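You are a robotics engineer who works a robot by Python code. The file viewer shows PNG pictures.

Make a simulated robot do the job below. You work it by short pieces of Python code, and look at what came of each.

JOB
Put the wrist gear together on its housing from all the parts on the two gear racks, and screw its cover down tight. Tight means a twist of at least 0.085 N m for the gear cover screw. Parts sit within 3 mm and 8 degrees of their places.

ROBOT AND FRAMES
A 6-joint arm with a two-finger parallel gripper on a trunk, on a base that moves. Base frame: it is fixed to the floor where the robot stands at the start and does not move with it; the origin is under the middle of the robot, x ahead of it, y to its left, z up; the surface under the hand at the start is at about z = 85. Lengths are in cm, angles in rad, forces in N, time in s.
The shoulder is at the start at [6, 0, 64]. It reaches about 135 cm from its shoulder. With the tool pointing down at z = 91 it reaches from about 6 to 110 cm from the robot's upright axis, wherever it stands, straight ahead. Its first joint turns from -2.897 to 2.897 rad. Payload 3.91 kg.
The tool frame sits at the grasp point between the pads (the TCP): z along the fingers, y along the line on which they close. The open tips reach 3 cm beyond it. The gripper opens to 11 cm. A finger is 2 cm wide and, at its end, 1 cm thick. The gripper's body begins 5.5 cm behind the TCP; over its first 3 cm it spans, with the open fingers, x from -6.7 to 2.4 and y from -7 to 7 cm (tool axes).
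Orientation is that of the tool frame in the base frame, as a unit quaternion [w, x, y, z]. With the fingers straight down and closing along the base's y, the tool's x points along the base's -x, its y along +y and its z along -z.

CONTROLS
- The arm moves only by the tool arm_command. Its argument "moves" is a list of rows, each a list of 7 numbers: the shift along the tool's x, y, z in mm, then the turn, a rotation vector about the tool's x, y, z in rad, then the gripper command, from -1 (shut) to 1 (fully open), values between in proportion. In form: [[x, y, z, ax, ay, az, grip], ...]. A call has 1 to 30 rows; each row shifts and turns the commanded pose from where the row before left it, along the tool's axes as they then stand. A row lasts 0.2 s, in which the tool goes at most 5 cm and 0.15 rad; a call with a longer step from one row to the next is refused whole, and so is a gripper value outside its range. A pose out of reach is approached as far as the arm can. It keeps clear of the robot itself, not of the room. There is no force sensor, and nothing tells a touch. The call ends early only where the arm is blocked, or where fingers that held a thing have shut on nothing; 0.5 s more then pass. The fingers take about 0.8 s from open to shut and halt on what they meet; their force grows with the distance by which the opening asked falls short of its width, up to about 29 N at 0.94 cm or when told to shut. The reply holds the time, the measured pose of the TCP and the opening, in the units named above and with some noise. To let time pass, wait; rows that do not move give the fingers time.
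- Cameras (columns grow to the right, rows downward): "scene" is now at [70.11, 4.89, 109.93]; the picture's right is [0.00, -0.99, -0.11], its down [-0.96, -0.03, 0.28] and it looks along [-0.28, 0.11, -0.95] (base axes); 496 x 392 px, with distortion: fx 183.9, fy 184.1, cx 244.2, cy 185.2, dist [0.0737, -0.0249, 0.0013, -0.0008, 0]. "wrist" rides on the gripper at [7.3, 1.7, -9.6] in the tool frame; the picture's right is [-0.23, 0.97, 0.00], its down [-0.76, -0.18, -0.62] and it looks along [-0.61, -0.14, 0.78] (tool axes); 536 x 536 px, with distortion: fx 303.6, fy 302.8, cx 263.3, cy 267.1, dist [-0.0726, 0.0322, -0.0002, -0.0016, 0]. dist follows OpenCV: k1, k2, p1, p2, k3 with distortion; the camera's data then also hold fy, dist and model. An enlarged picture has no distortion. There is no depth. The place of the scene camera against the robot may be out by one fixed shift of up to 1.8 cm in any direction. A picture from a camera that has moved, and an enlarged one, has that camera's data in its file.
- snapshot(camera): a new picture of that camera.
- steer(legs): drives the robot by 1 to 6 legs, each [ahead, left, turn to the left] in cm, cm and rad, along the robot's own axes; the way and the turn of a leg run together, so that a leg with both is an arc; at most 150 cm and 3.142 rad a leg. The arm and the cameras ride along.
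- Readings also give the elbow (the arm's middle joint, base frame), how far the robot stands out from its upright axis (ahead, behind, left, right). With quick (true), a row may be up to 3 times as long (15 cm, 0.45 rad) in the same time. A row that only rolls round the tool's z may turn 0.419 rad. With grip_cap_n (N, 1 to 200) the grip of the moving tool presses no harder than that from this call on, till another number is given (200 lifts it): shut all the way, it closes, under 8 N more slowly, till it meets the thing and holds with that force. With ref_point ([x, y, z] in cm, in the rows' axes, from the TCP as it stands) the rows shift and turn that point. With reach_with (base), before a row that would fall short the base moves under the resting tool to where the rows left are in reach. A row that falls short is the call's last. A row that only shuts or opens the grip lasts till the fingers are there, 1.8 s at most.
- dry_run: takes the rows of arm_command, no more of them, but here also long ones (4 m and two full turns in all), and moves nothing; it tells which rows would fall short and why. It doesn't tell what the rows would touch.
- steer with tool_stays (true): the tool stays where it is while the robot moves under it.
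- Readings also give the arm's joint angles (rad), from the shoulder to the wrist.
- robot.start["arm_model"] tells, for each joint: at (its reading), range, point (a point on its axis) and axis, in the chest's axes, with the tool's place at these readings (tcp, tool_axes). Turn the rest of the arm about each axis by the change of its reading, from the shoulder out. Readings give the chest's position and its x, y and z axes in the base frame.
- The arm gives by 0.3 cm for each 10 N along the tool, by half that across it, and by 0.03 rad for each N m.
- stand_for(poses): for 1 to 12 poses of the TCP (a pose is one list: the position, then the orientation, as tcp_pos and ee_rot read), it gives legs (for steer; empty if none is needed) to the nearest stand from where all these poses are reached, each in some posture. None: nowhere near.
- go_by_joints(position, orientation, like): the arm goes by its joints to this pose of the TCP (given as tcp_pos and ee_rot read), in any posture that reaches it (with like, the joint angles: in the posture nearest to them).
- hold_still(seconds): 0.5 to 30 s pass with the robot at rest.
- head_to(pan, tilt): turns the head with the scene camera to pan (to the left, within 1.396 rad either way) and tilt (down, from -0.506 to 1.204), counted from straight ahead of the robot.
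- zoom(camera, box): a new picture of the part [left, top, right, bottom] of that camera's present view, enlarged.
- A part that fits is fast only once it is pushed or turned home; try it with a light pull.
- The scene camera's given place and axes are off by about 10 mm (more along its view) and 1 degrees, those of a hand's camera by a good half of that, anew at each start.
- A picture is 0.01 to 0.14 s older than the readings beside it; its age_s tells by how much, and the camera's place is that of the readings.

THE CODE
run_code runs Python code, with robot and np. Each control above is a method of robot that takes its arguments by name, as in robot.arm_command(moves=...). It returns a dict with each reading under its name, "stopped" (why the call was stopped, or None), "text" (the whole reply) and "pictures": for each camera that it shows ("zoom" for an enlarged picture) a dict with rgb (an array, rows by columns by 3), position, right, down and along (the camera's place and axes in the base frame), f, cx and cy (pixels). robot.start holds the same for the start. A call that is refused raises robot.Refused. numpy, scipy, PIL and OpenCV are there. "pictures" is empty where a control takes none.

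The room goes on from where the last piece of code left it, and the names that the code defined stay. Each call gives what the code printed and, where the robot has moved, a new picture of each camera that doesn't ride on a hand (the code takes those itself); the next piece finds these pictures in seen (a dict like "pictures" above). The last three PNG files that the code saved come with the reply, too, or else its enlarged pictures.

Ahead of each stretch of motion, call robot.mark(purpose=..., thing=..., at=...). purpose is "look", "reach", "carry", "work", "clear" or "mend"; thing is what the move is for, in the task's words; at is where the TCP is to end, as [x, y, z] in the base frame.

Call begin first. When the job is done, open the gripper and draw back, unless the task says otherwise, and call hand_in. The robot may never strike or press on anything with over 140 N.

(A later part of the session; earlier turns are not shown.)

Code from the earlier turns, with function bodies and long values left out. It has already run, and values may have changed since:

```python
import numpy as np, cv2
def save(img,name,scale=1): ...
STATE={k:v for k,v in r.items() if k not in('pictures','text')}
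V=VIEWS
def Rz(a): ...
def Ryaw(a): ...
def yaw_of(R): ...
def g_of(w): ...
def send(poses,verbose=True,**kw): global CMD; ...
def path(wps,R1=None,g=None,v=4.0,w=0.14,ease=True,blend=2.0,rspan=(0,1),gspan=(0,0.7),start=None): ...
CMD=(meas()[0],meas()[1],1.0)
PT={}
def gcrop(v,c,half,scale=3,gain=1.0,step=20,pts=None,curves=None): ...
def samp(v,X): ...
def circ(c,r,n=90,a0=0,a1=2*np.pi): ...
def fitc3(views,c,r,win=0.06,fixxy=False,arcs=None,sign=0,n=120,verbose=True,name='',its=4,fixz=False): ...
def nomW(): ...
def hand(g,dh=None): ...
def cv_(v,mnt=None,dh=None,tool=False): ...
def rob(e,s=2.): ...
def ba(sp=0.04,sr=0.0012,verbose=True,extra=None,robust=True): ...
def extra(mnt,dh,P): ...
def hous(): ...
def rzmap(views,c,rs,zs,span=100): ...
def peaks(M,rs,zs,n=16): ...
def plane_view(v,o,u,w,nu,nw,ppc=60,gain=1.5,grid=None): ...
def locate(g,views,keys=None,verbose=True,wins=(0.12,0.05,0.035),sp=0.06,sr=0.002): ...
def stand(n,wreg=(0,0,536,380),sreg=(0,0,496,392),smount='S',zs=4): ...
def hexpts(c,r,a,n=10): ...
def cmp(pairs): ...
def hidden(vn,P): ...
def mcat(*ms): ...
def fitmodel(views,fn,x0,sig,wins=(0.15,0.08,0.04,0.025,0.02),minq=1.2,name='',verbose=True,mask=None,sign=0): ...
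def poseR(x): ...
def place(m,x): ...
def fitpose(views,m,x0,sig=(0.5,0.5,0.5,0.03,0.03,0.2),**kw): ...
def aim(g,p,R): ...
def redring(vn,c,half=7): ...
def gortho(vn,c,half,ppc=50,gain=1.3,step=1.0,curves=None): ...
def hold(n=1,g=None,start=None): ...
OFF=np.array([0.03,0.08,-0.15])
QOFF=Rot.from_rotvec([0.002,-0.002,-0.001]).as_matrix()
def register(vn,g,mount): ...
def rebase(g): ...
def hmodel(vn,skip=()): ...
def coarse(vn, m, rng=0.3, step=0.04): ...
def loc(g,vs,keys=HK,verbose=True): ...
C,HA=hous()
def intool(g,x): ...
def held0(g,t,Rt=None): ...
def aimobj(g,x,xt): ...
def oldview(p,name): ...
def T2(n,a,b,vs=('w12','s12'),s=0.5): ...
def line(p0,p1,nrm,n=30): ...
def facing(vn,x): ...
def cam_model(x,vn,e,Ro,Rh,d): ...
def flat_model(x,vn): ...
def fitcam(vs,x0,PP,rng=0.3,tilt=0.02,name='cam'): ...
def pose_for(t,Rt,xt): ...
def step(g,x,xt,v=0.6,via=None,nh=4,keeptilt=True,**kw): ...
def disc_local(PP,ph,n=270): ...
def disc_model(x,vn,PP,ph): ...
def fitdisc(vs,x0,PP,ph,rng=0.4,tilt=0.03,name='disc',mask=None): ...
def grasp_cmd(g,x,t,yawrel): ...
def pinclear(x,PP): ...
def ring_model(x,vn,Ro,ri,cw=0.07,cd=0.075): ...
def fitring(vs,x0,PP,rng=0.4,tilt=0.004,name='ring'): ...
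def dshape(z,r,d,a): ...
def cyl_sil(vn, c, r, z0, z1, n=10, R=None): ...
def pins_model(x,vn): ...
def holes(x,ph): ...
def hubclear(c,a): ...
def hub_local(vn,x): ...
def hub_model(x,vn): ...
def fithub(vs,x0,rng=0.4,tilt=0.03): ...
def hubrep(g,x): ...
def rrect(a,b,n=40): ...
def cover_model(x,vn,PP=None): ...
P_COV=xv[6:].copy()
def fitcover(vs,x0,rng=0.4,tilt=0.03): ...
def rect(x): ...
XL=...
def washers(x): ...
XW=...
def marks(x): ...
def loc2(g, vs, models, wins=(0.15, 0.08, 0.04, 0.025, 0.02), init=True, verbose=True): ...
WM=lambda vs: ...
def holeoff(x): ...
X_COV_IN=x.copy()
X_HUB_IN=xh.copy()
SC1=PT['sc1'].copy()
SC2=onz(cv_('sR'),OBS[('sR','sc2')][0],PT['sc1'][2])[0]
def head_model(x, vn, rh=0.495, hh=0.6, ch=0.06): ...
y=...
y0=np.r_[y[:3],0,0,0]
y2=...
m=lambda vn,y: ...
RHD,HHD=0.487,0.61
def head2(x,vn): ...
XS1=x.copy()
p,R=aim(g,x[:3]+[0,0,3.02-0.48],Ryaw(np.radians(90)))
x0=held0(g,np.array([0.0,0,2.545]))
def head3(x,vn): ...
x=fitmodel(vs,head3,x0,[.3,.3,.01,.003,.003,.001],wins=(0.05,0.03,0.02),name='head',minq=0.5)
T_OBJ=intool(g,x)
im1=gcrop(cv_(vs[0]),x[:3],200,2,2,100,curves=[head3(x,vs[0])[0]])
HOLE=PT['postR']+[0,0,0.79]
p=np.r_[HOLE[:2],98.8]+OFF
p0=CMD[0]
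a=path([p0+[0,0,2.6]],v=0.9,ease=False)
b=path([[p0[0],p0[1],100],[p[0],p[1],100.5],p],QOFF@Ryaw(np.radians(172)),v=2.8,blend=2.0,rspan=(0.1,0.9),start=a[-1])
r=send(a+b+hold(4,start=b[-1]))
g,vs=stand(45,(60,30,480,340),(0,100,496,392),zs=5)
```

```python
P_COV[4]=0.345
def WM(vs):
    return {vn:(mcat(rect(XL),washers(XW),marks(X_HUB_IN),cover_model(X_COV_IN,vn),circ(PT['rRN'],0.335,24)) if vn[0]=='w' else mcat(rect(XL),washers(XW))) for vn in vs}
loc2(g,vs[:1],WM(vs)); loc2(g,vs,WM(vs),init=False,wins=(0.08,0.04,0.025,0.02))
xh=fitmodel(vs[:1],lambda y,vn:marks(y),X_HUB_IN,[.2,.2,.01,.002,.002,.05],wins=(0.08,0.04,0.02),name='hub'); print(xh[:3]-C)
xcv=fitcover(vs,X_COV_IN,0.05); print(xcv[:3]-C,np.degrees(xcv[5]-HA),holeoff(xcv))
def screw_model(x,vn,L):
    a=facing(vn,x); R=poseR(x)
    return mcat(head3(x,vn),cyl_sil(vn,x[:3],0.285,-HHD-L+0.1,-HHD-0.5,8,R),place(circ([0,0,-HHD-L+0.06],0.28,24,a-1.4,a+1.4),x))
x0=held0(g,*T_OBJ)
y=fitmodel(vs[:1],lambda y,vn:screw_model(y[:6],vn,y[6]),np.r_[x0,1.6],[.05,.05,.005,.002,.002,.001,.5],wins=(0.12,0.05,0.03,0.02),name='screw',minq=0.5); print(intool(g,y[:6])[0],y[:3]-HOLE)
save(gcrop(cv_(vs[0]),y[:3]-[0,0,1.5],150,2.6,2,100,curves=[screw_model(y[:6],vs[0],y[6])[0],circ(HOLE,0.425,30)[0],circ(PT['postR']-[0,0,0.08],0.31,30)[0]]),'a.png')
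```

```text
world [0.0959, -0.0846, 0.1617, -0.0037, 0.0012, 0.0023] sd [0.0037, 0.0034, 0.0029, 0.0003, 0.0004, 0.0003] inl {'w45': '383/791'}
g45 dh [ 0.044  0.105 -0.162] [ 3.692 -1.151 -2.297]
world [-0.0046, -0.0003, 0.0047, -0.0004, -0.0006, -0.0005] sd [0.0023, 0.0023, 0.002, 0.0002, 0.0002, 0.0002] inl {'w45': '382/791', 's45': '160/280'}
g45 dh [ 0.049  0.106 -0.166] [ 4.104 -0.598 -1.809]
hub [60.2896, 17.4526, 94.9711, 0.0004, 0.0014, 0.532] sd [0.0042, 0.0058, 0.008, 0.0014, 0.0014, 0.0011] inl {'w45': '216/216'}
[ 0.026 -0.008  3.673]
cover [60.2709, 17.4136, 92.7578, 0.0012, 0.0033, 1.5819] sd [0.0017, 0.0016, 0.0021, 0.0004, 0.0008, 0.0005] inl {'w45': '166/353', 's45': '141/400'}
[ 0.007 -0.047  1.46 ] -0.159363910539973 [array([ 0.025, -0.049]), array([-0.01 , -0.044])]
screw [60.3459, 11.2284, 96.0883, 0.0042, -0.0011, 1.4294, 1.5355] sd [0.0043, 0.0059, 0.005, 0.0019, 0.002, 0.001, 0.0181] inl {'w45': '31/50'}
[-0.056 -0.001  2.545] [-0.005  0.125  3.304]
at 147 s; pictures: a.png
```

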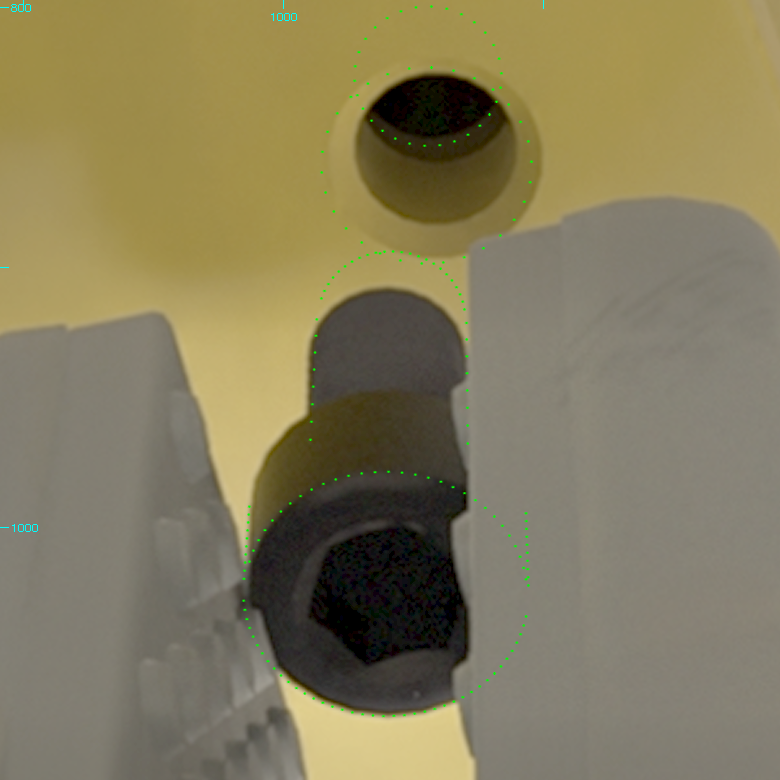

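```python
def hole_model(c,vn):
    o=cv_(vn)['position']-c; a=np.arctan2(o[1],o[0]); return mcat(circ(c,0.425,40),circ(np.array(c)-[0,0,0.08],0.345,40))
def fithole(vs,c0,mask=None): return fitmodel(vs,hole_model,c0,[.2,.2,.002],wins=(0.06,0.04,0.025,0.02),name='hole',minq=0.5,mask=mask)
y=fitmodel(vs[:1],lambda y,vn:screw_model(y[:6],vn,y[6]),np.r_[x0,1.2],[.05,.05,.005,.002,.002,.001,.5],wins=(0.06,0.03,0.02),name='screw',minq=0.5); LS=1.2
h=fithole(vs[:1],HOLE+[0,-0.04,0]); print(h-HOLE); print(fithole(vs[1:],HOLE+[0,-0.04,0])-HOLE)
def fitscrew(g,vs,tilt=0.02,dz=0.005):
    x=fitmodel(vs[:1],lambda y,vn:screw_model(y,vn,LS),held0(g,*T_OBJ),[.05,.05,dz,tilt,tilt,.001],wins=(0.05,0.03,0.02),name='screw',minq=0.5)
    return x,x[:3]+poseR(x)@[0,0,-HHD-LS]
x,tip=fitscrew(g,vs); print(tip-h)
d=np.r_[h[:2]+[0,0.015],h[2]+0.15]-tip
a=path([CMD[0]+d*[1,1,0.3],CMD[0]+d],v=0.4,blend=0.2); r=send(a+hold(4,start=a[-1]))
g,vs=stand(46,(60,30,480,340),None); loc2(g,vs,WM(vs))
x,tip=fitscrew(g,vs); print(tip-h)
save(gcrop(cv_(vs[0]),tip,130,3,2,100,curves=[screw_model(x,vs[0],LS)[0],hole_model(h,vs[0])[0]]),'a.png')
```

```text
screw [60.3509, 11.2456, 96.0884, 0.0045, -0.0012, 1.4294, 1.2444] sd [0.0052, 0.0056, 0.005, 0.002, 0.002, 0.001, 0.0135] inl {'w45': '35/51'}
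hole [60.3768, 11.0559, 92.7839] sd [0.004, 0.0036, 0.002] inl {'w45': '24/66'}
[ 0.026 -0.047  0.   ]
hole [60.3348, 11.0645, 92.784] sd [0.0052, 0.0036, 0.002] inl {'s45': '51/80'}
[-0.016 -0.038  0.   ]
screw [60.3451, 11.23, 96.0886, 0.0106, -0.0174, 1.4294] sd [0.0042, 0.0066, 0.005, 0.0051, 0.003, 0.001] inl {'w45': '49/52'}
[-0.     0.193  1.495]
t 149.2 tcp [60.3  11.   97.23] err [-0.081 -0.005 -0.075] yaw 3.0015 roterr [ 0.002 -0.     0.001] grip 0.9
world [0.123, -0.1354, 0.1944, -0.0033, 0.0023, 0.0011] sd [0.0033, 0.0032, 0.0028, 0.0003, 0.0004, 0.0003] inl {'w46': '368/792'}
g46 dh [-0.022 -0.004 -0.194] [ 3.345 -2.271 -1.14 ]
screw [60.2798, 10.9428, 94.7155, 0.0082, -0.0221, 1.43] sd [0.0042, 0.0067, 0.005, 0.0056, 0.0039, 0.001] inl {'w46': '42/51'}
[-0.057 -0.098  0.122]
at 149 s; pictures: scene, a.png
```

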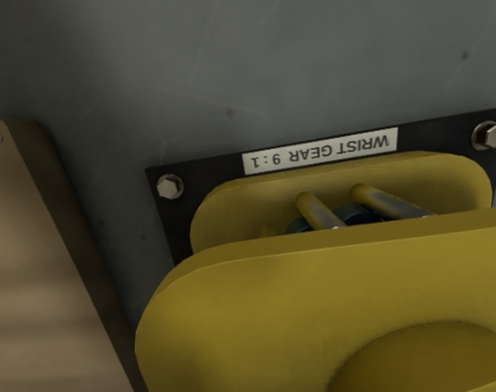

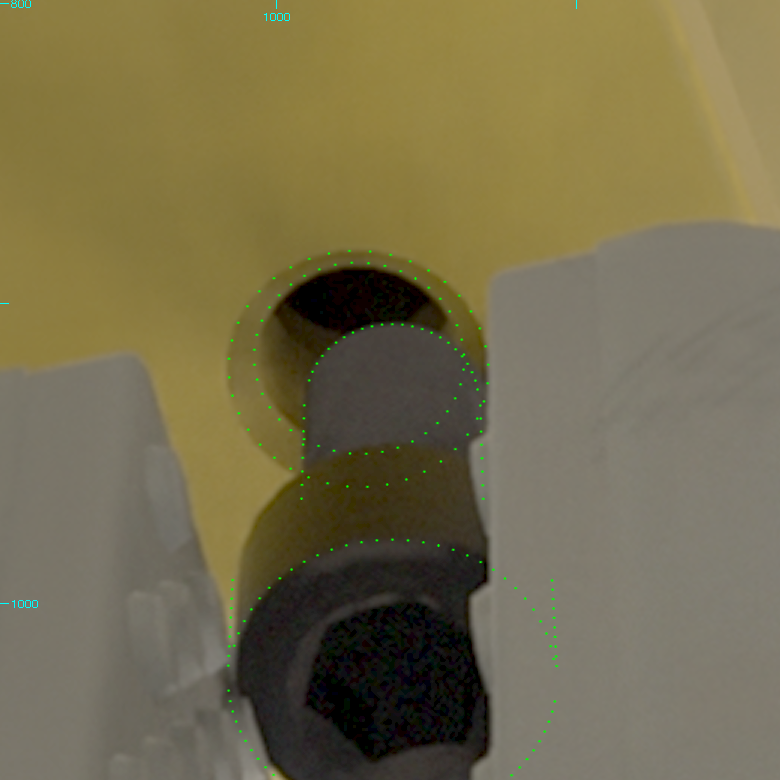

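```python
H1=np.array([60.355,11.07,92.77])
d=np.r_[H1[:2],91.88]-tip
a=path([CMD[0]+d*[1,1,0],CMD[0]+d],v=0.25,blend=0.05); a=[a[0]]+[(CMD[0]+d*[1,1,0.02],CMD[1],CMD[2])]+a[1:]; r=send(a+hold(4,start=a[-1]))
g,vs=stand(47,(60,30,480,340),None); loc2(g,vs,WM(vs))
def fithead(g,vs,dz=0.05):
    x=fitmodel(vs[:1],head3,held0(g,*T_OBJ),[.02,.02,dz,.002,.002,.001],wins=(0.05,0.03,0.02),name='head',minq=0.5); print('in tool',intool(g,x)[0],'hand',hand(g)[0]); return x
x=fithead(g,vs); print(x[:3]-H1-[0,0,HHD])
save(gcrop(cv_(vs[0]),x[:3]-[0,0,0.6],130,3,2,100,curves=[head3(x,vs[0])[0],hole_model(H1,vs[0])[0]]),'a.png')
```

```text
t 151.5 tcp [60.32 11.11 96.36] err [-0.096 -0.007  0.081] yaw 3.0015 roterr [ 0.002 -0.     0.001] grip 0.9
world [-0.0149, 0.0321, -0.0155, -0.0043, 0.0033, 0.0012] sd [0.0033, 0.003, 0.0027, 0.0004, 0.0004, 0.0003] inl {'w47': '366/772'}
g47 dh [0.035 0.028 0.015] [ 4.275 -3.299 -1.176]
head [60.3859, 11.0818, 93.8661, 0.004, -0.0035, 1.43] sd [0.0143, 0.0095, 0.0266, 0.002, 0.002, 0.001] inl {'w47': '26/27'}
in tool [-0.044  0.     2.578] hand [60.421 11.065 96.444]
[0.031 0.012 0.486]
at 152 s; pictures: scene, a.png
```

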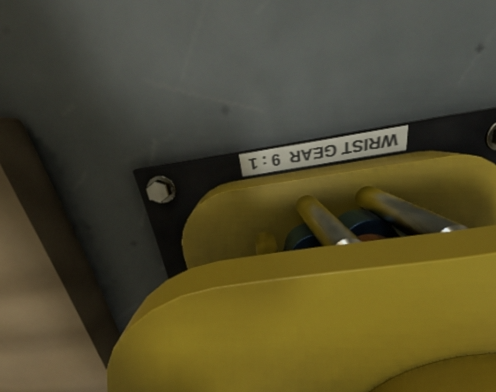

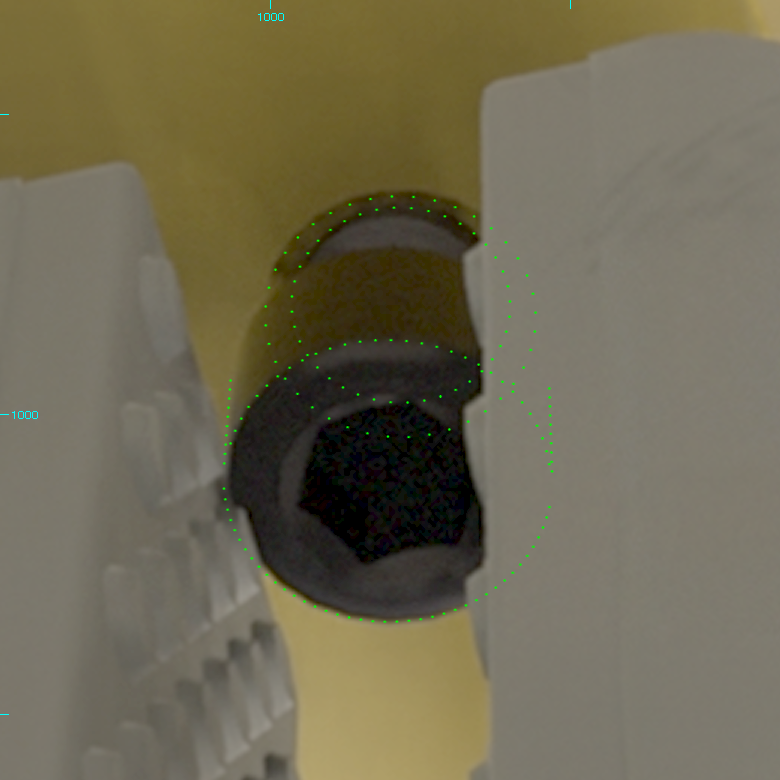

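```python
def roll(ang,dp=(0,0,0),nslow=3,w=0.36,start=None):
    """turn about the tool's z by ang (positive = clockwise from above); the shift dp rides on the first slow rows"""
    p,R,g0=CMD if start is None else start; out=[]; s=np.sign(ang); done=0
    for i in range(nslow):
        done+=min(0.14,abs(ang)/max(nslow,1)); out.append((p+np.array(dp)*(i+1)/nslow,R@Rz(s*done),g0))
    p=p+np.array(dp); n=int(np.ceil((abs(ang)-done)/w-1e-9))
    for i in range(n): out.append((p,R@Rz(s*(done+(abs(ang)-done)*(i+1)/n)),g0))
    return out
robot.mark(purpose='work',thing='first gear cover screw',at=[H1[0],H1[1],96.0])
a=roll(np.radians(172),[-0.04,0,0]); r=send(a+hold(3,start=a[-1]))
g,vs=stand(48,(60,30,480,340),None); loc2(g,vs,WM(vs))
x=fithead(g,vs); print(x[:3]-H1-[0,0,HHD])
save(gcrop(cv_(vs[0]),x[:3]-[0,0,0.6],130,3,2,100,curves=[hole_model(H1,vs[0])[0]]),'a.png'); save(V[vs[0]]['rgb'],'b.png',0.4)
```

```text
t 154.4 tcp [60.19 11.   96.29] err [-0.186 -0.117  0.011] yaw 0.0020 roterr [-0.     0.004  0.003] grip 0.9
world [-0.0018, 0.0063, 0.0247, -0.0066, -0.0043, -0.0019] sd [0.0039, 0.0025, 0.0036, 0.0005, 0.0003, 0.0005] inl {'w48': '390/856'}
g48 dh [-0.018  0.014 -0.025] [6.65  4.322 1.93 ]
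head [60.3603, 11.064, 93.8246, 0.0068, 0.0046, -1.5689] sd [0.0159, 0.0083, 0.0272, 0.002, 0.002, 0.001] inl {'w48': '17/27'}
in tool [-0.043 -0.004  2.579] hand [60.328 11.051 96.404]
[ 0.005 -0.006  0.445]
at 154 s; pictures: scene, a.png, b.png
```

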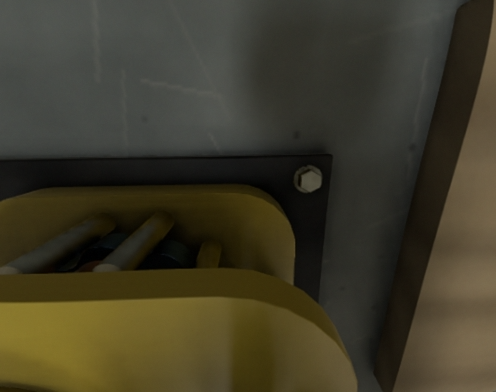

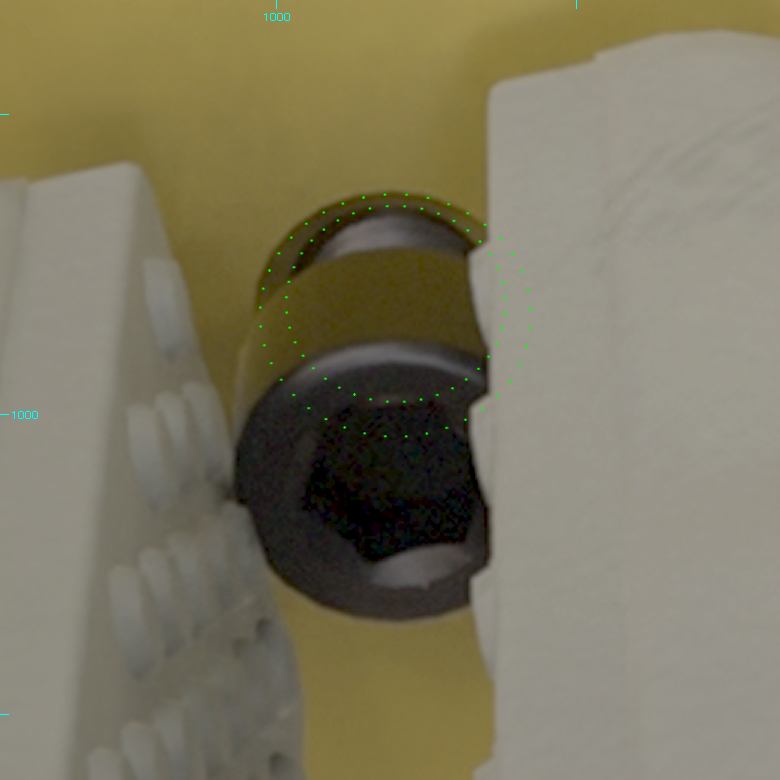

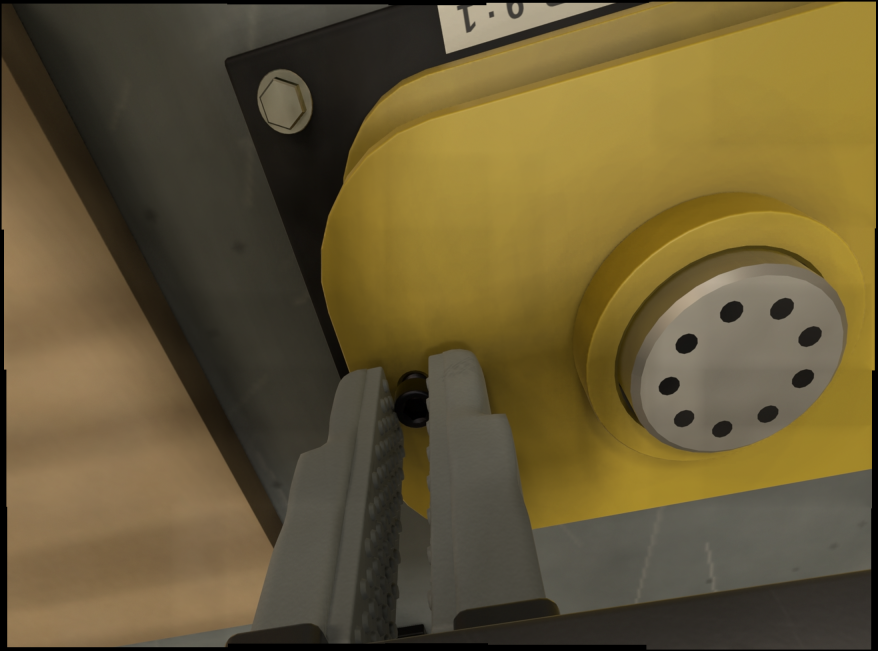

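```python
a=roll(np.radians(154),[0.03,0,-0.04],nslow=1); r=send(a+hold(3,start=a[-1])); print(r["joints allow a turn about the tool's z of"])
g,vs=stand(49,(60,30,480,340),None); loc2(g,vs,WM(vs))
x=fithead(g,vs); print(x[:3]-H1-[0,0,HHD])
save(gcrop(cv_(vs[0]),x[:3]-[0,0,0.6],130,3,2,100,curves=[hole_model(H1,vs[0])[0]]),'a.png')
```

```text
t 156.9 tcp [60.45 11.29 96.23] err [ 0.044  0.173 -0.009] yaw -2.6836 roterr [-0.006  0.001  0.005] grip 0.9
[0.0, -5.76]
world [-0.0061, -0.0103, 0.0448, 0.0016, 0.0015, -0.0043] sd [0.0038, 0.0031, 0.0037, 0.0004, 0.0005, 0.0004] inl {'w49': '339/819'}
g49 dh [ 0.026  0.07  -0.045] [-1.592 -1.452  4.261]
head [60.3663, 11.0889, 93.7721, -0.0017, -0.0017, 2.0288] sd [0.0161, 0.007, 0.0269, 0.002, 0.002, 0.001] inl {'w49': '26/27'}
in tool [-0.042 -0.005  2.572] hand [60.402 11.107 96.344]
[0.011 0.019 0.392]
at 157 s; pictures: scene, a.png
```

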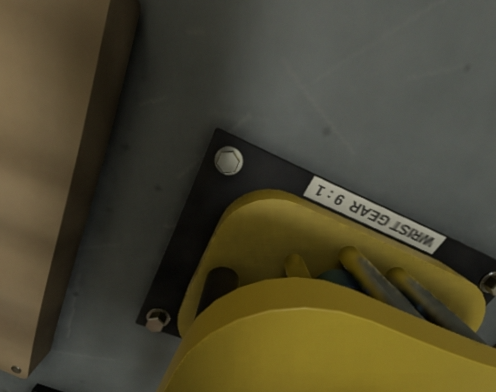

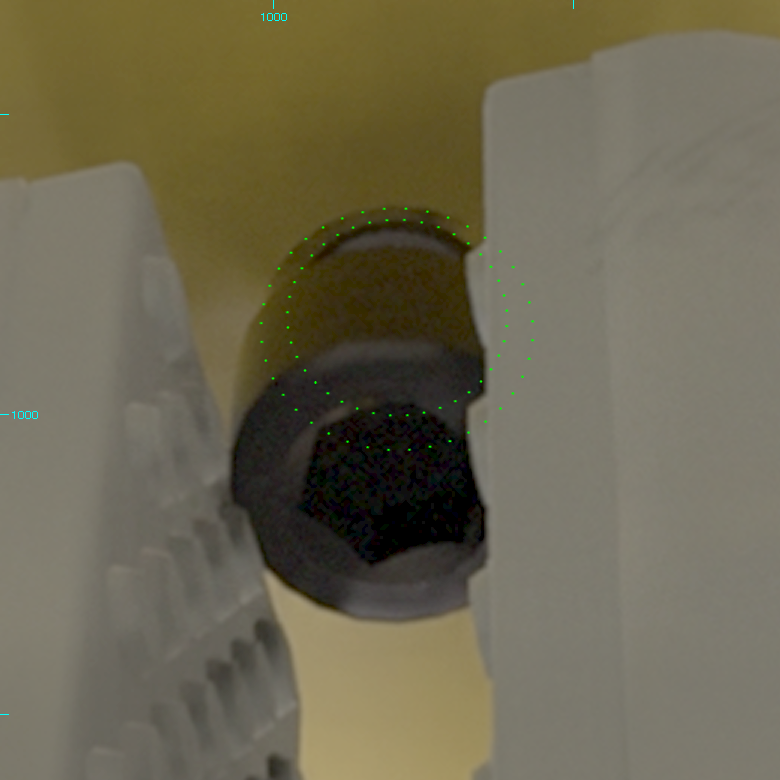

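```python
def stroke(z,xy,ang=np.radians(326),back=np.radians(326),cap=29):
    p=np.r_[xy,z]
    a=[(p,CMD[1],g_of(1.9))]*2; b=roll(-back,nslow=0,w=0.4,start=a[-1]); c=hold(1,start=b[-1])+hold(1,-1.,start=b[-1])
    send(a+b+c,verbose=False,grip_cap_n=cap); w0=STATE['grip_width']
    a=roll(ang,nslow=1,w=0.36); r=send(a+hold(2,start=a[-1])); print('grip before',w0); return r
XY1=np.array([60.378,11.112])
r=stroke(96.26,XY1)
g,vs=stand(50,(60,30,480,340),None); loc2(g,vs,WM(vs),verbose=False)
def headz(g,vs,H,z0):
    x=fitmodel(vs[:1],head3,np.r_[H[:2],z0,0,0,0],[.012,.012,.3,.001,.001,.001],wins=(0.07,0.04,0.025,0.02),name='head',minq=0.5); print('gap %.3f'%(x[2]-H[2]-HHD),'in tool',intool(g,x)[0],'hand',hand(g)[0]); return x
H1=np.array([60.362,11.082,92.77])
x=headz(g,vs,H1,93.68)
save(gcrop(cv_(vs[0]),x[:3]-[0,0,0.6],130,3,2,100,curves=[hole_model(H1,vs[0])[0]]),'a.png')
```

```text
t 166.2 tcp [60.33 11.08 96.17] err [-0.048 -0.032 -0.09 ] yaw -2.6875 roterr [ 0.003 -0.001  0.001] grip 0.84
grip before 0.84
head [60.3624, 11.0808, 93.6724, -0.0, -0.0, 0.0] sd [0.0117, 0.0082, 0.0205, 0.001, 0.001, 0.001] inl {'w50': '21/25'}
gap 0.292 in tool [0.067 0.001 2.536] hand [60.295 11.035 96.208]
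at 166 s; pictures: scene, a.png
```

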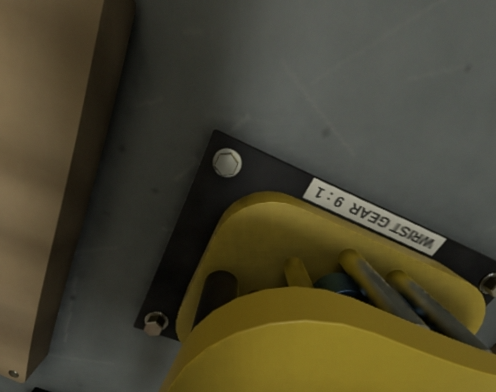

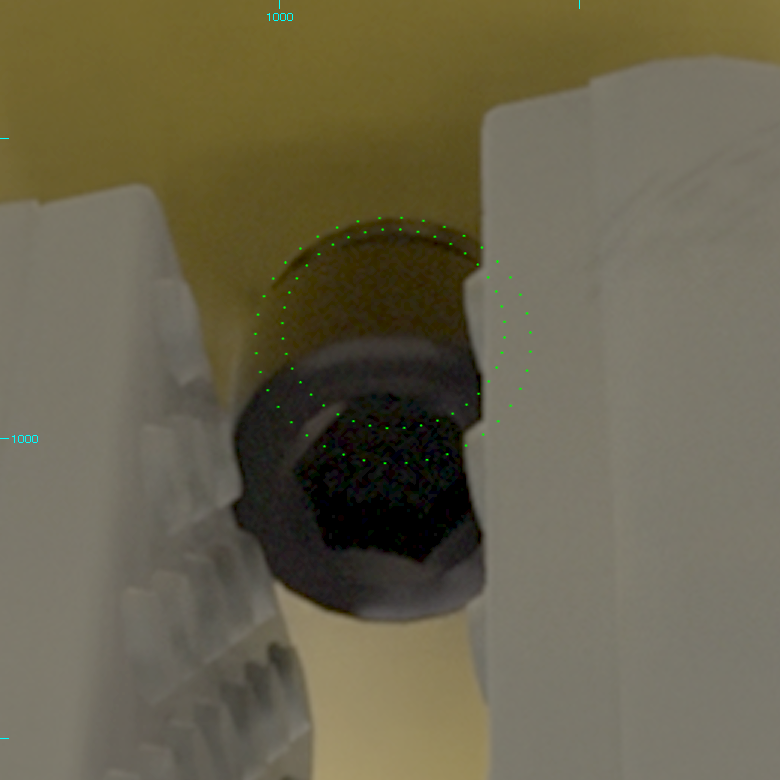

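```python
def hexang(vn,c,show=False):
    """direction (deg, mod 60) of the socket's corners"""
    v=cv_(vn); o=v['position']-c; a0=np.arctan2(o[1],o[0]); best=[]
    for ph in np.radians(np.arange(0,60,1.)):
        t=a0+np.pi+np.linspace(-1.9,1.9,90); u=(t-ph)%(np.pi/3)-np.pi/6; rr=0.255/np.cos(u); zz=-(0.325-rr)*1.2
        N=np.c_[np.cos(t-u),np.sin(t-u),0*t]; P=np.array(c)+np.c_[rr*np.cos(t),rr*np.sin(t),zz]
        d=np.linspace(0.008,0.035,4)[:,None,None]
        A,_=samp(v,P[None]+N[None]*d); B,_=samp(v,P[None]-N[None]*d); A=A.mean(2).mean(0); B=B.mean(2).mean(0)
        k=(A<70)&(B<70); best.append(np.mean(np.clip(A-B,-8,8)[k]))
    best=np.array(best); f=np.sum(best*np.exp(2j*np.pi*np.arange(60)/60))
    return np.degrees(np.angle(f))/6%60,int(best.argmax()),round(float(np.ptp(best)),2)
for vn,c in [('w47',[60.386,11.082,93.866]),('w48',[60.36,11.064,93.825]),('w49',[60.366,11.089,93.772]),('w50',x[:3])]:
    a=hexang(vn,np.array(c)); print(vn,a,(a[0]-np.degrees(yaw_of(hand(V[vn]['group'])[1])))%60)
XY1=np.array([60.40,11.125]); ims=[]; z=x[2]
for n,zc_ in [(51,96.18),(52,96.09),(53,96.0)]:
    r=stroke(zc_,XY1)
    g,vs=stand(n,(60,30,480,340),None); loc2(g,vs,WM(vs),verbose=False)
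    x=headz(g,vs,H1,z-0.09); print('hex',hexang(vs[0],x[:3]))
    ims.append(gcrop(cv_(vs[0]),x[:3]-[0,0,0.4],100,2.6,2,100,curves=[hole_model(H1,vs[0])[0]]))
    if r['stopped'] or z-x[2]<0.04: break
    z=x[2]
save(np.hstack(ims),'a.png')
```

```text
w47 (np.float64(26.163103755361245), 23, 2.9) 34.230498927360856
w48 (np.float64(36.06201401520768), 37, 2.74) 35.9514157918338
w49 (np.float64(2.696751783540925), 2, 2.55) 36.452596961580696
w50 (np.float64(33.53612913973028), 33, 1.93) 7.442908685045154
t 175.0 tcp [60.3  11.23 96.13] err [-0.1    0.105 -0.05 ] yaw -2.6875 roterr [-0.     0.004  0.001] grip 0.87
grip before 0.9
head [60.3622, 11.0861, 93.5849, -0.0, 0.0, 0.0] sd [0.0118, 0.006, 0.0207, 0.001, 0.001, 0.001] inl {'w51': '26/26'}
gap 0.205 in tool [-0.001 -0.008  2.598] hand [60.373 11.073 96.183]
hex (np.float64(15.127409589011116), 15, 2.21)
t 183.8 tcp [60.24 11.11 96.  ] err [-0.16  -0.015 -0.09 ] yaw -2.6836 roterr [ 0.003 -0.001  0.005] grip 0.92
grip before 0.92
head [60.3623, 11.0838, 93.4952, -0.0, 0.0, 0.0] sd [0.0116, 0.0059, 0.0201, 0.001, 0.001, 0.001] inl {'w52': '27/30'}
gap 0.115 in tool [-0.029 -0.004  2.531] hand [60.383 11.077 96.027]
hex (np.float64(49.301182418496545), 49, 1.86)
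t 192.5 tcp [60.4  11.1  96.04] err [ 0.    -0.025  0.04 ] yaw -2.6856 roterr [-0.003 -0.002  0.003] grip 0.8
grip before 0.78
head [60.3614, 11.0853, 93.4039, -0.0, -0.0, 0.0] sd [0.0118, 0.0077, 0.0206, 0.001, 0.001, 0.001] inl {'w53': '21/21'}
gap 0.024 in tool [-0.02  -0.008  2.655] hand [60.372 11.082 96.059]
hex (np.float64(23.588620652744698), 28, 1.32)
at 192 s; pictures: scene, a.png
```

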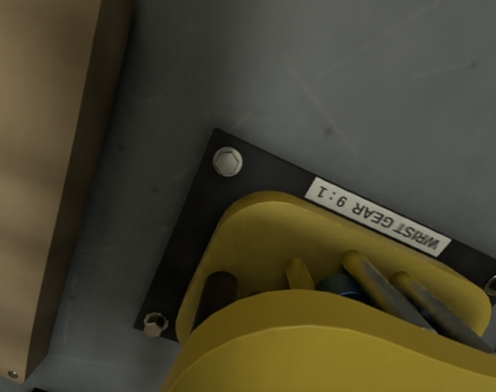

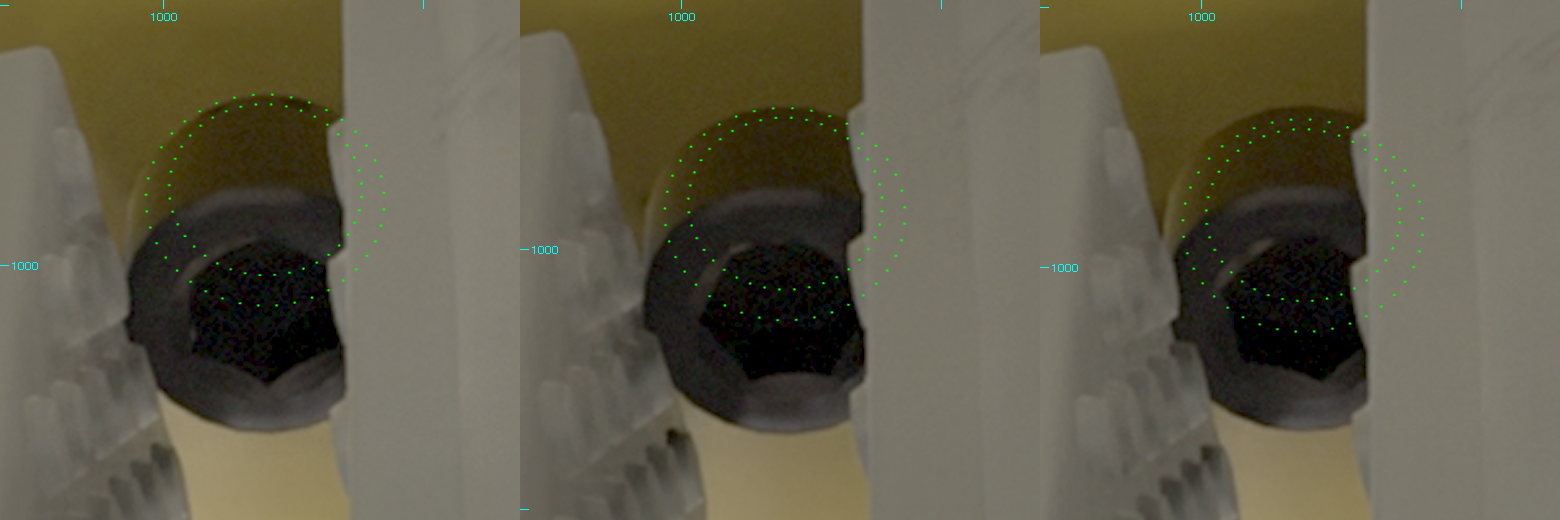

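```python
Z1=x[2]
robot.mark(purpose='clear',thing='first gear cover screw',at=[H1[0],H1[1],99.5])
p0,R_,_=CMD
r=send([(p0,R_,g_of(2.2))]*2,verbose=False)
robot.mark(purpose='reach',thing='second gear cover screw',at=[SC2[0],SC2[1],90.5])
y=fitmodel(['sR'],lambda x,vn:head_model(np.r_[x[:3],0,0,0],vn,0.48,0.63),np.r_[SC2[:2]+[0.05,0.1],88.06],[.2,.2,.005],wins=(0.1,0.05,0.03,0.02),name='head old',sign=1); SC2=y[:3]
p=SC2+[-0.1,-0.1,3.02+2.9]+OFF
a=path([[p0[0],p0[1],99.5],[p[0],p[1],98.0],p],QOFF@Ryaw(np.radians(5)),v=3.0,blend=1.5,rspan=(0.06,0.97))
r=send(a+hold(3,start=a[-1]))
g,vs=stand(54,(170,120,380,300),(150,260,350,392),zs=6)
x0=np.r_[SC2+[0,0,0.1],0,0,0]; x0[:3]+=coarse(vs[0],head2(x0,vs[0]),0.45,0.03)
x=fitmodel(vs,head2,x0,[.3,.3,.3,.003,.003,.001],wins=(0.2,0.12,0.06,0.04,0.03,0.02),name='head',sign=1,minq=0.5); print(intool(g,x)[0])
save(np.hstack([gcrop(cv_(vn),x[:3]-[0,0,0.4],h,280/h,2.2,100,curves=[head2(x,vn)[0]]) for vn,h in [(vs[0],80),(vs[1],140)]]),'a.png')
```

```text
head old [55.3509, -21.8353, 88.0598] sd [0.0041, 0.0044, 0.005] inl {'sR': '79/100'}
t 201.2 tcp [ 55.44 -21.87  93.67] err [ 0.159 -0.015 -0.16 ] yaw 0.0880 roterr [ 0.004 -0.002  0.002] grip 2.16
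head [55.152, -22.2214, 88.2256, -0.0007, 0.0003, 0.0] sd [0.0024, 0.0018, 0.0024, 0.0029, 0.003, 0.001] inl {'w54': '35/60', 's54': '62/100'}
[ 0.123 -0.276  5.754]
at 201 s; pictures: scene, a.png
```

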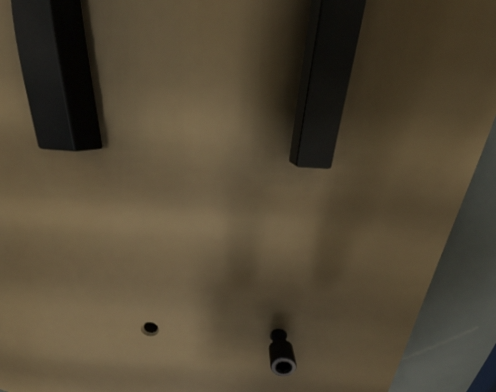

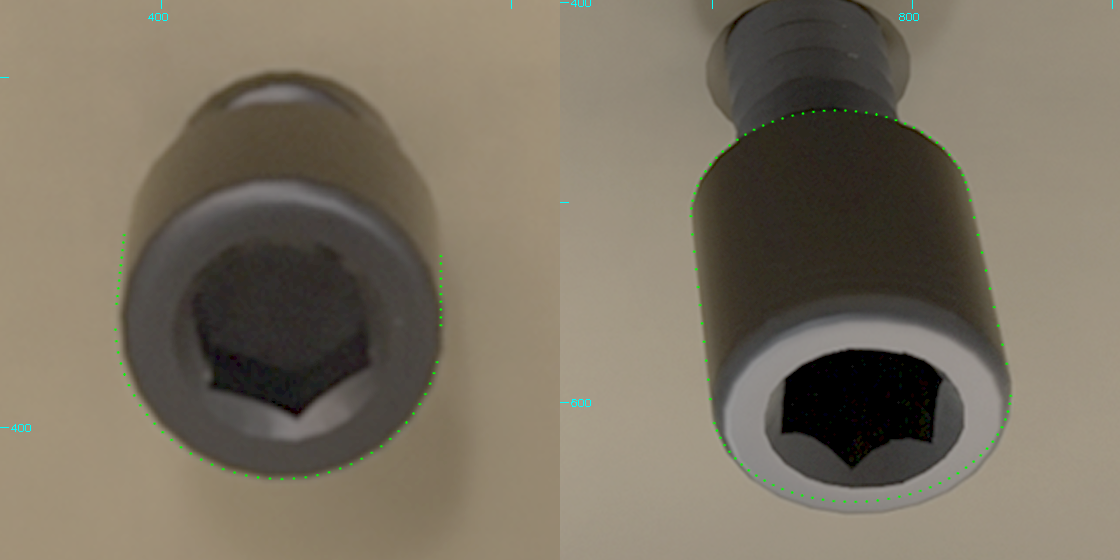

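```python
XS2=x.copy()
p,R=aim(g,x[:3]+[0.02,0.04,3.02-0.48],Ryaw(np.radians(5)))
a=path([p+[0,0,1.0],p],R,v=0.9,blend=0.3); r=send(a+hold(3,start=a[-1]))
g,vs=stand(55,(210,190,340,300),None)
x0=XS2.copy(); x0[:3]+=coarse(vs[0],head2(x0,vs[0]),0.2,0.02)
x=fitmodel(vs,head2,x0,[.3,.3,.02,.003,.003,.001],wins=(0.05,0.03,0.02),name='head',sign=1,minq=0.5); T_OBJ=intool(g,x); print(T_OBJ[0])
save(gcrop(cv_(vs[0]),x[:3],250,1.2,2,100,curves=[head2(x,vs[0])[0]]),'a.png')
```

```text
t 202.9 tcp [ 55.27 -22.08  90.48] err [ 0.068  0.021 -0.136] yaw 0.0880 roterr [ 0.004 -0.002  0.002] grip 2.16
head [55.1848, -22.1724, 88.2192, -0.0007, 0.0001, 0.0] sd [0.0129, 0.004, 0.0197, 0.003, 0.003, 0.001] inl {'w55': '48/60'}
[-0.013  0.008  2.546]
at 203 s; pictures: scene, a.png
```

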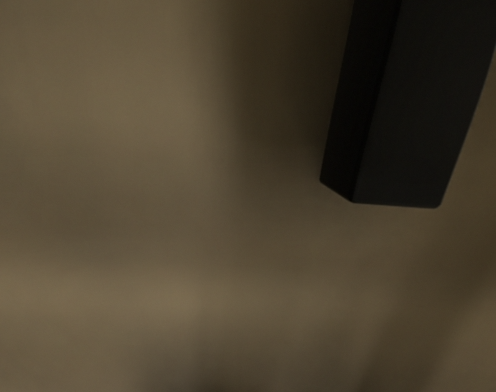

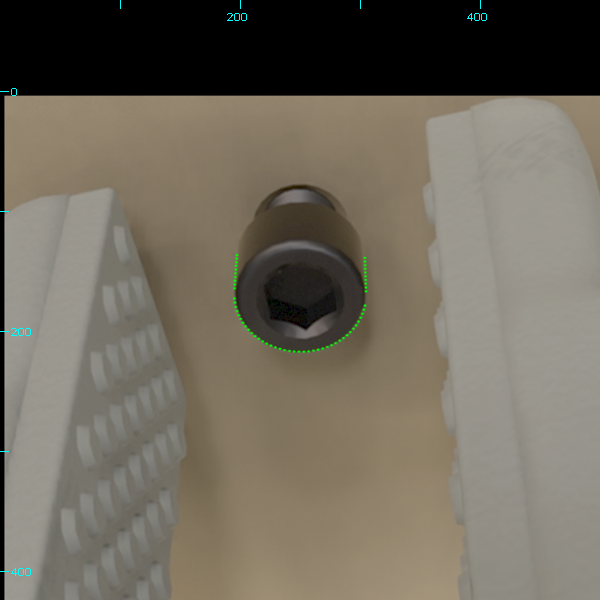

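```python
r=send(hold(1,-1.),grip_cap_n=29)
T_OBJ=(T_OBJ[0]*[1,0,1],T_OBJ[1]); LS=1.25
HOLE2=PT['postL']+[0.015,-0.03,0.775]
robot.mark(purpose='carry',thing='second gear cover screw',at=[HOLE2[0],HOLE2[1],96.4])
p=np.r_[HOLE2[:2],97.95]+OFF+[-0.03,-0.08,0]; p0=CMD[0]
a=path([p0+[0,0,2.6]],v=0.9,ease=False); b=path([[p0[0],p0[1],100.5],[p[0],p[1],101.5],p],QOFF@Ryaw(np.radians(182)),v=2.8,blend=2.0,rspan=(0.05,0.93),start=a[-1])
r=send(a+b+hold(4,start=b[-1])); print(r["joints allow a turn about the tool's z of"])
g,vs=stand(56,(90,30,510,340),(0,100,496,392),zs=5)
loc2(g,vs[:1],WM(vs)); loc2(g,vs,WM(vs),init=False,wins=(0.08,0.04,0.025,0.02))
xcv=fitcover(vs,X_COV_IN,0.05); print(xcv[:3]-C,np.degrees(xcv[5]-HA),holeoff(xcv))
print(fithole(vs[1:],HOLE2)-HOLE2)
x,tip=fitscrew(g,vs); print(intool(g,x)[0],tip-HOLE2)
save(gcrop(cv_(vs[0]),tip,130,3,2,100,curves=[screw_model(x,vs[0],LS)[0],hole_model(HOLE2,vs[0])[0]]),'a.png'); save(V[vs[1]]['rgb'],'b.png',0.45)
```

```text
t 203.5 tcp [ 55.13 -22.16  90.53] err [-0.072 -0.059 -0.086] yaw 0.0880 roterr [ 0.006 -0.004  0.002] grip 0.77
t 212.8 tcp [60.24 23.68 97.61] err [ 0.049 -0.107 -0.19 ] yaw -3.1036 roterr [-0.002  0.002  0.004] grip 0.77
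[5.76, -0.175]
world [0.1133, 0.0962, 0.1949, -0.0016, -0.006, 0.0006] sd [0.004, 0.0032, 0.0039, 0.0006, 0.0004, 0.0005] inl {'w56': '392/836'}
g56 dh [ 0.105 -0.036 -0.194] [ 1.624  6.002 -0.603]
world [0.0294, 0.0082, 0.0189, -0.0003, 0.0037, -0.0015] sd [0.003, 0.0015, 0.003, 0.0002, 0.0003, 0.0003] inl {'w56': '354/834', 's56': '135/280'}
g56 dh [ 0.076 -0.044 -0.213] [1.919 2.282 0.942]
cover [60.2568, 17.4367, 92.7348, 0.0132, 0.0103, 1.5821] sd [0.0022, 0.002, 0.0055, 0.001, 0.001, 0.0006] inl {'w56': '159/371', 's56': '34/391'}
[-0.007 -0.024  1.437] -0.14635528921959784 [array([ 0.01 , -0.026]), array([-0.023, -0.02 ])]
hole [60.2306, 23.7795, 92.7698] sd [0.0067, 0.0045, 0.002] inl {'s56': '23/80'}
[ 0.04  -0.007 -0.   ]
screw [60.236, 23.6547, 95.1899, 0.0064, 0.0184, 3.0902] sd [0.0054, 0.0083, 0.005, 0.0059, 0.0042, 0.001] inl {'w56': '32/40'}
[0.005 0.013 2.547] [ 0.011 -0.12   0.56 ]
at 213 s; pictures: scene, a.png, b.png
```

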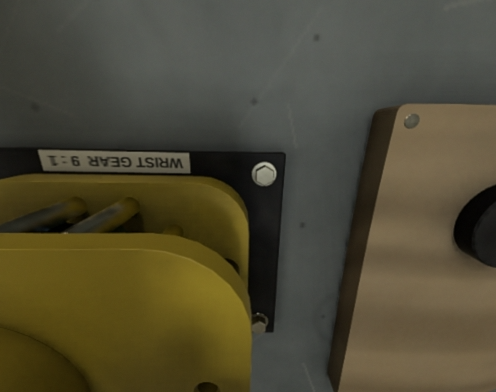

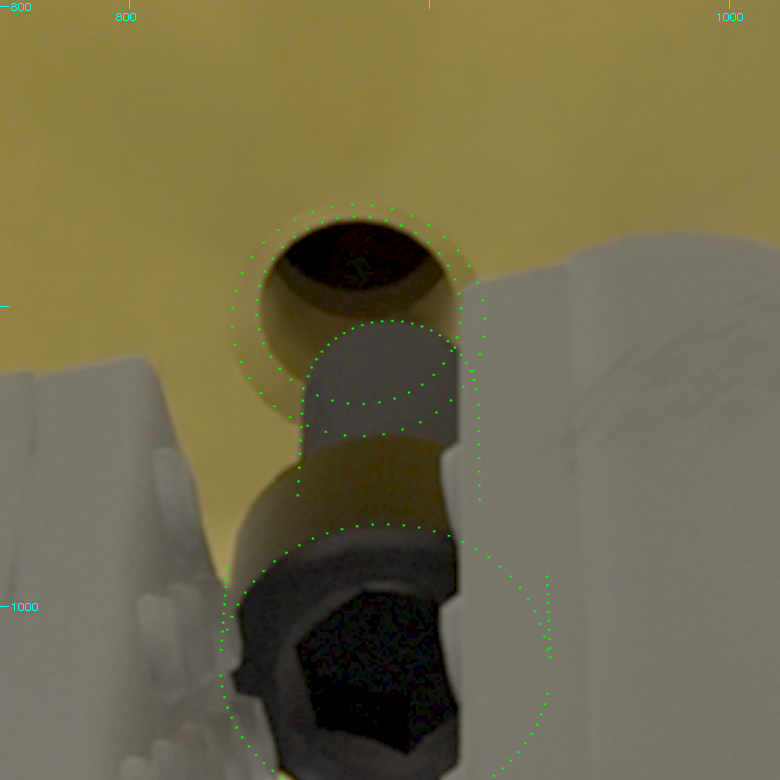

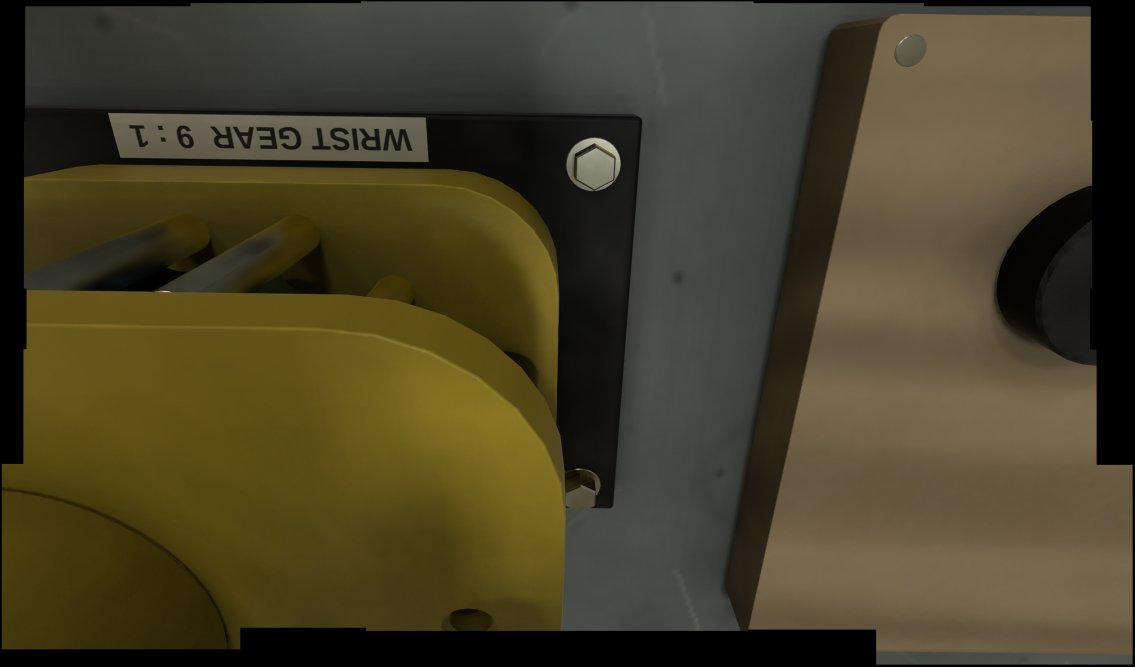

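```python
p=np.r_[CMD[0][:2]+[-0.015,0.11],96.29]
a=path([np.r_[p[:2],CMD[0][2]-0.25],p],v=0.3,blend=0.05); r=send(a+hold(3,start=a[-1]))
g,vs=stand(57,(90,30,510,340),None); loc2(g,vs,WM(vs))
x=fithead(g,vs); H2=PT['postL']+[0.01,-0.02,0.775]; print(x[:3]-H2-[0,0,HHD])
save(gcrop(cv_(vs[0]),x[:3]-[0,0,0.6],130,2.4,2,100,curves=[hole_model(HOLE2,vs[0])[0]]),'a.png')
```

```text
t 214.9 tcp [60.17 23.84 96.45] err [-0.006 -0.057  0.16 ] yaw -3.1056 roterr [ 0.002 -0.002  0.002] grip 0.76
world [-0.0692, -0.0484, -0.1281, -0.0039, -0.0015, 0.0009] sd [0.0034, 0.0022, 0.004, 0.0006, 0.0004, 0.0005] inl {'w57': '371/819'}
g57 dh [ 0.129 -0.012  0.128] [ 3.903  1.53  -0.876]
head [60.2667, 23.8096, 93.979, 0.0045, 0.0013, 3.0884] sd [0.0157, 0.0092, 0.0272, 0.002, 0.002, 0.001] inl {'w57': '17/19'}
in tool [-0.005  0.005  2.589] hand [60.275 23.805 96.568]
[0.081 0.013 0.599]
at 215 s; pictures: scene, a.png
```

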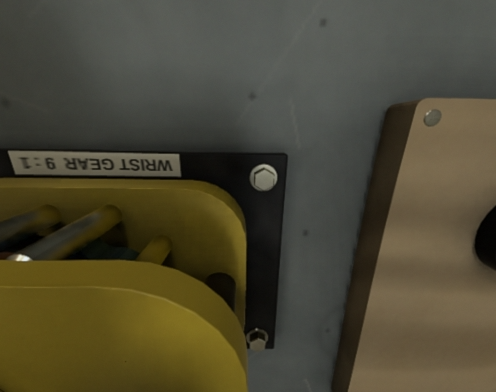

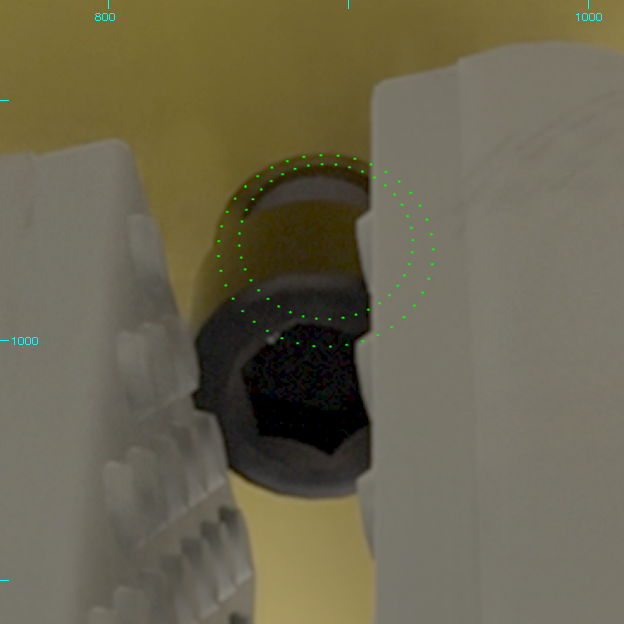

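```python
robot.mark(purpose='work',thing='second gear cover screw',at=[H2[0],H2[1],96.0])
a=roll(np.radians(182),[-0.05,0,0.02]); r=send(a+hold(3,start=a[-1]))
g,vs=stand(58,(30,30,450,340),None); loc2(g,vs,WM(vs))
x=fithead(g,vs); print(x[:3]-H2-[0,0,HHD])
save(gcrop(cv_(vs[0]),x[:3]-[0,0,0.6],130,2.4,2,100,curves=[hole_model(HOLE2,vs[0])[0]]),'a.png')
```

```text
t 217.8 tcp [60.07 23.76 96.32] err [-0.056 -0.137  0.01 ] yaw 0.0040 roterr [ 0.004 -0.002  0.005] grip 0.76
world [0.0053, 0.0228, -0.0292, -0.0088, -0.0003, -0.0036] sd [0.0027, 0.0025, 0.0027, 0.0003, 0.0002, 0.0003] inl {'w58': '483/849'}
g58 dh [ 0.055 -0.043  0.029] [8.843 0.28  3.61 ]
head [60.1546, 23.8045, 93.902, 0.0082, 0.0005, -0.0837] sd [0.0159, 0.009, 0.0274, 0.002, 0.002, 0.001] inl {'w58': '12/19'}
in tool [-0.005  0.008  2.587] hand [60.15  23.774 96.489]
[-0.031  0.008  0.522]
at 218 s; pictures: scene, a.png
```

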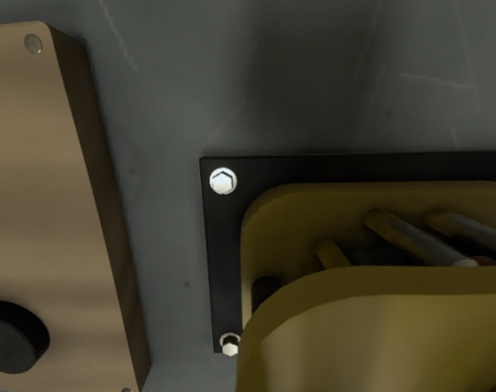

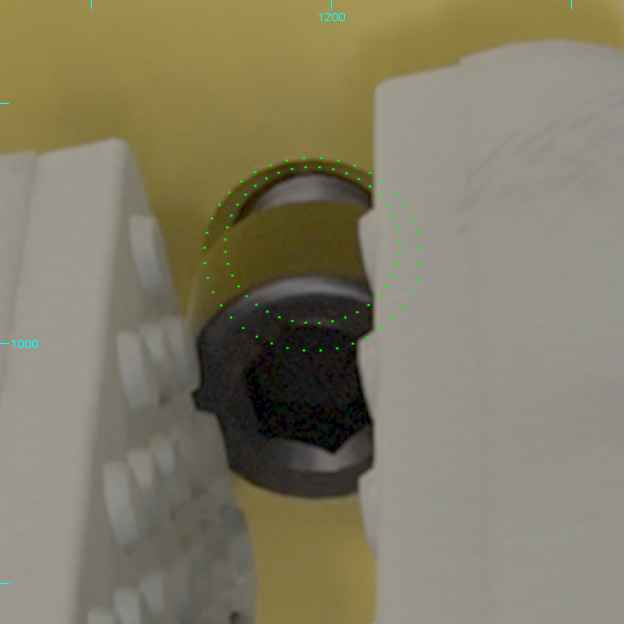

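```python
a=roll(np.radians(144),[0.02,0,0.0],nslow=1); r=send(a+hold(3,start=a[-1])); print(r["joints allow a turn about the tool's z of"])
g,vs=stand(59,(90,30,510,340),None); loc2(g,vs,WM(vs))
x=fithead(g,vs); print(x[:3]-H2-[0,0,HHD])
save(gcrop(cv_(vs[0]),x[:3]-[0,0,0.6],130,2.4,2,100,curves=[hole_model(HOLE2,vs[0])[0]]),'a.png'); save(V[vs[0]]['rgb'],'b.png',0.4)
```

```text
t 220.1 tcp [60.15 23.94 96.33] err [0.004 0.043 0.02 ] yaw -2.5069 roterr [ 0.    -0.006  0.007] grip 0.76
[0.0, -5.934]
world [0.078, 0.0705, 0.0216, -0.0055, 0.0086, -0.0046] sd [0.0026, 0.0026, 0.0031, 0.0003, 0.0004, 0.0003] inl {'w59': '384/743'}
g59 dh [ 0.103 -0.011 -0.023] [ 5.478 -8.613  4.588]
head [60.2395, 23.8168, 93.8524, 0.0061, -0.0084, -2.5959] sd [0.0161, 0.0082, 0.028, 0.002, 0.002, 0.001] inl {'w59': '18/19'}
in tool [-0.003  0.002  2.585] hand [60.218 23.806 96.437]
[0.054 0.02  0.473]
at 220 s; pictures: scene, a.png, b.png
```

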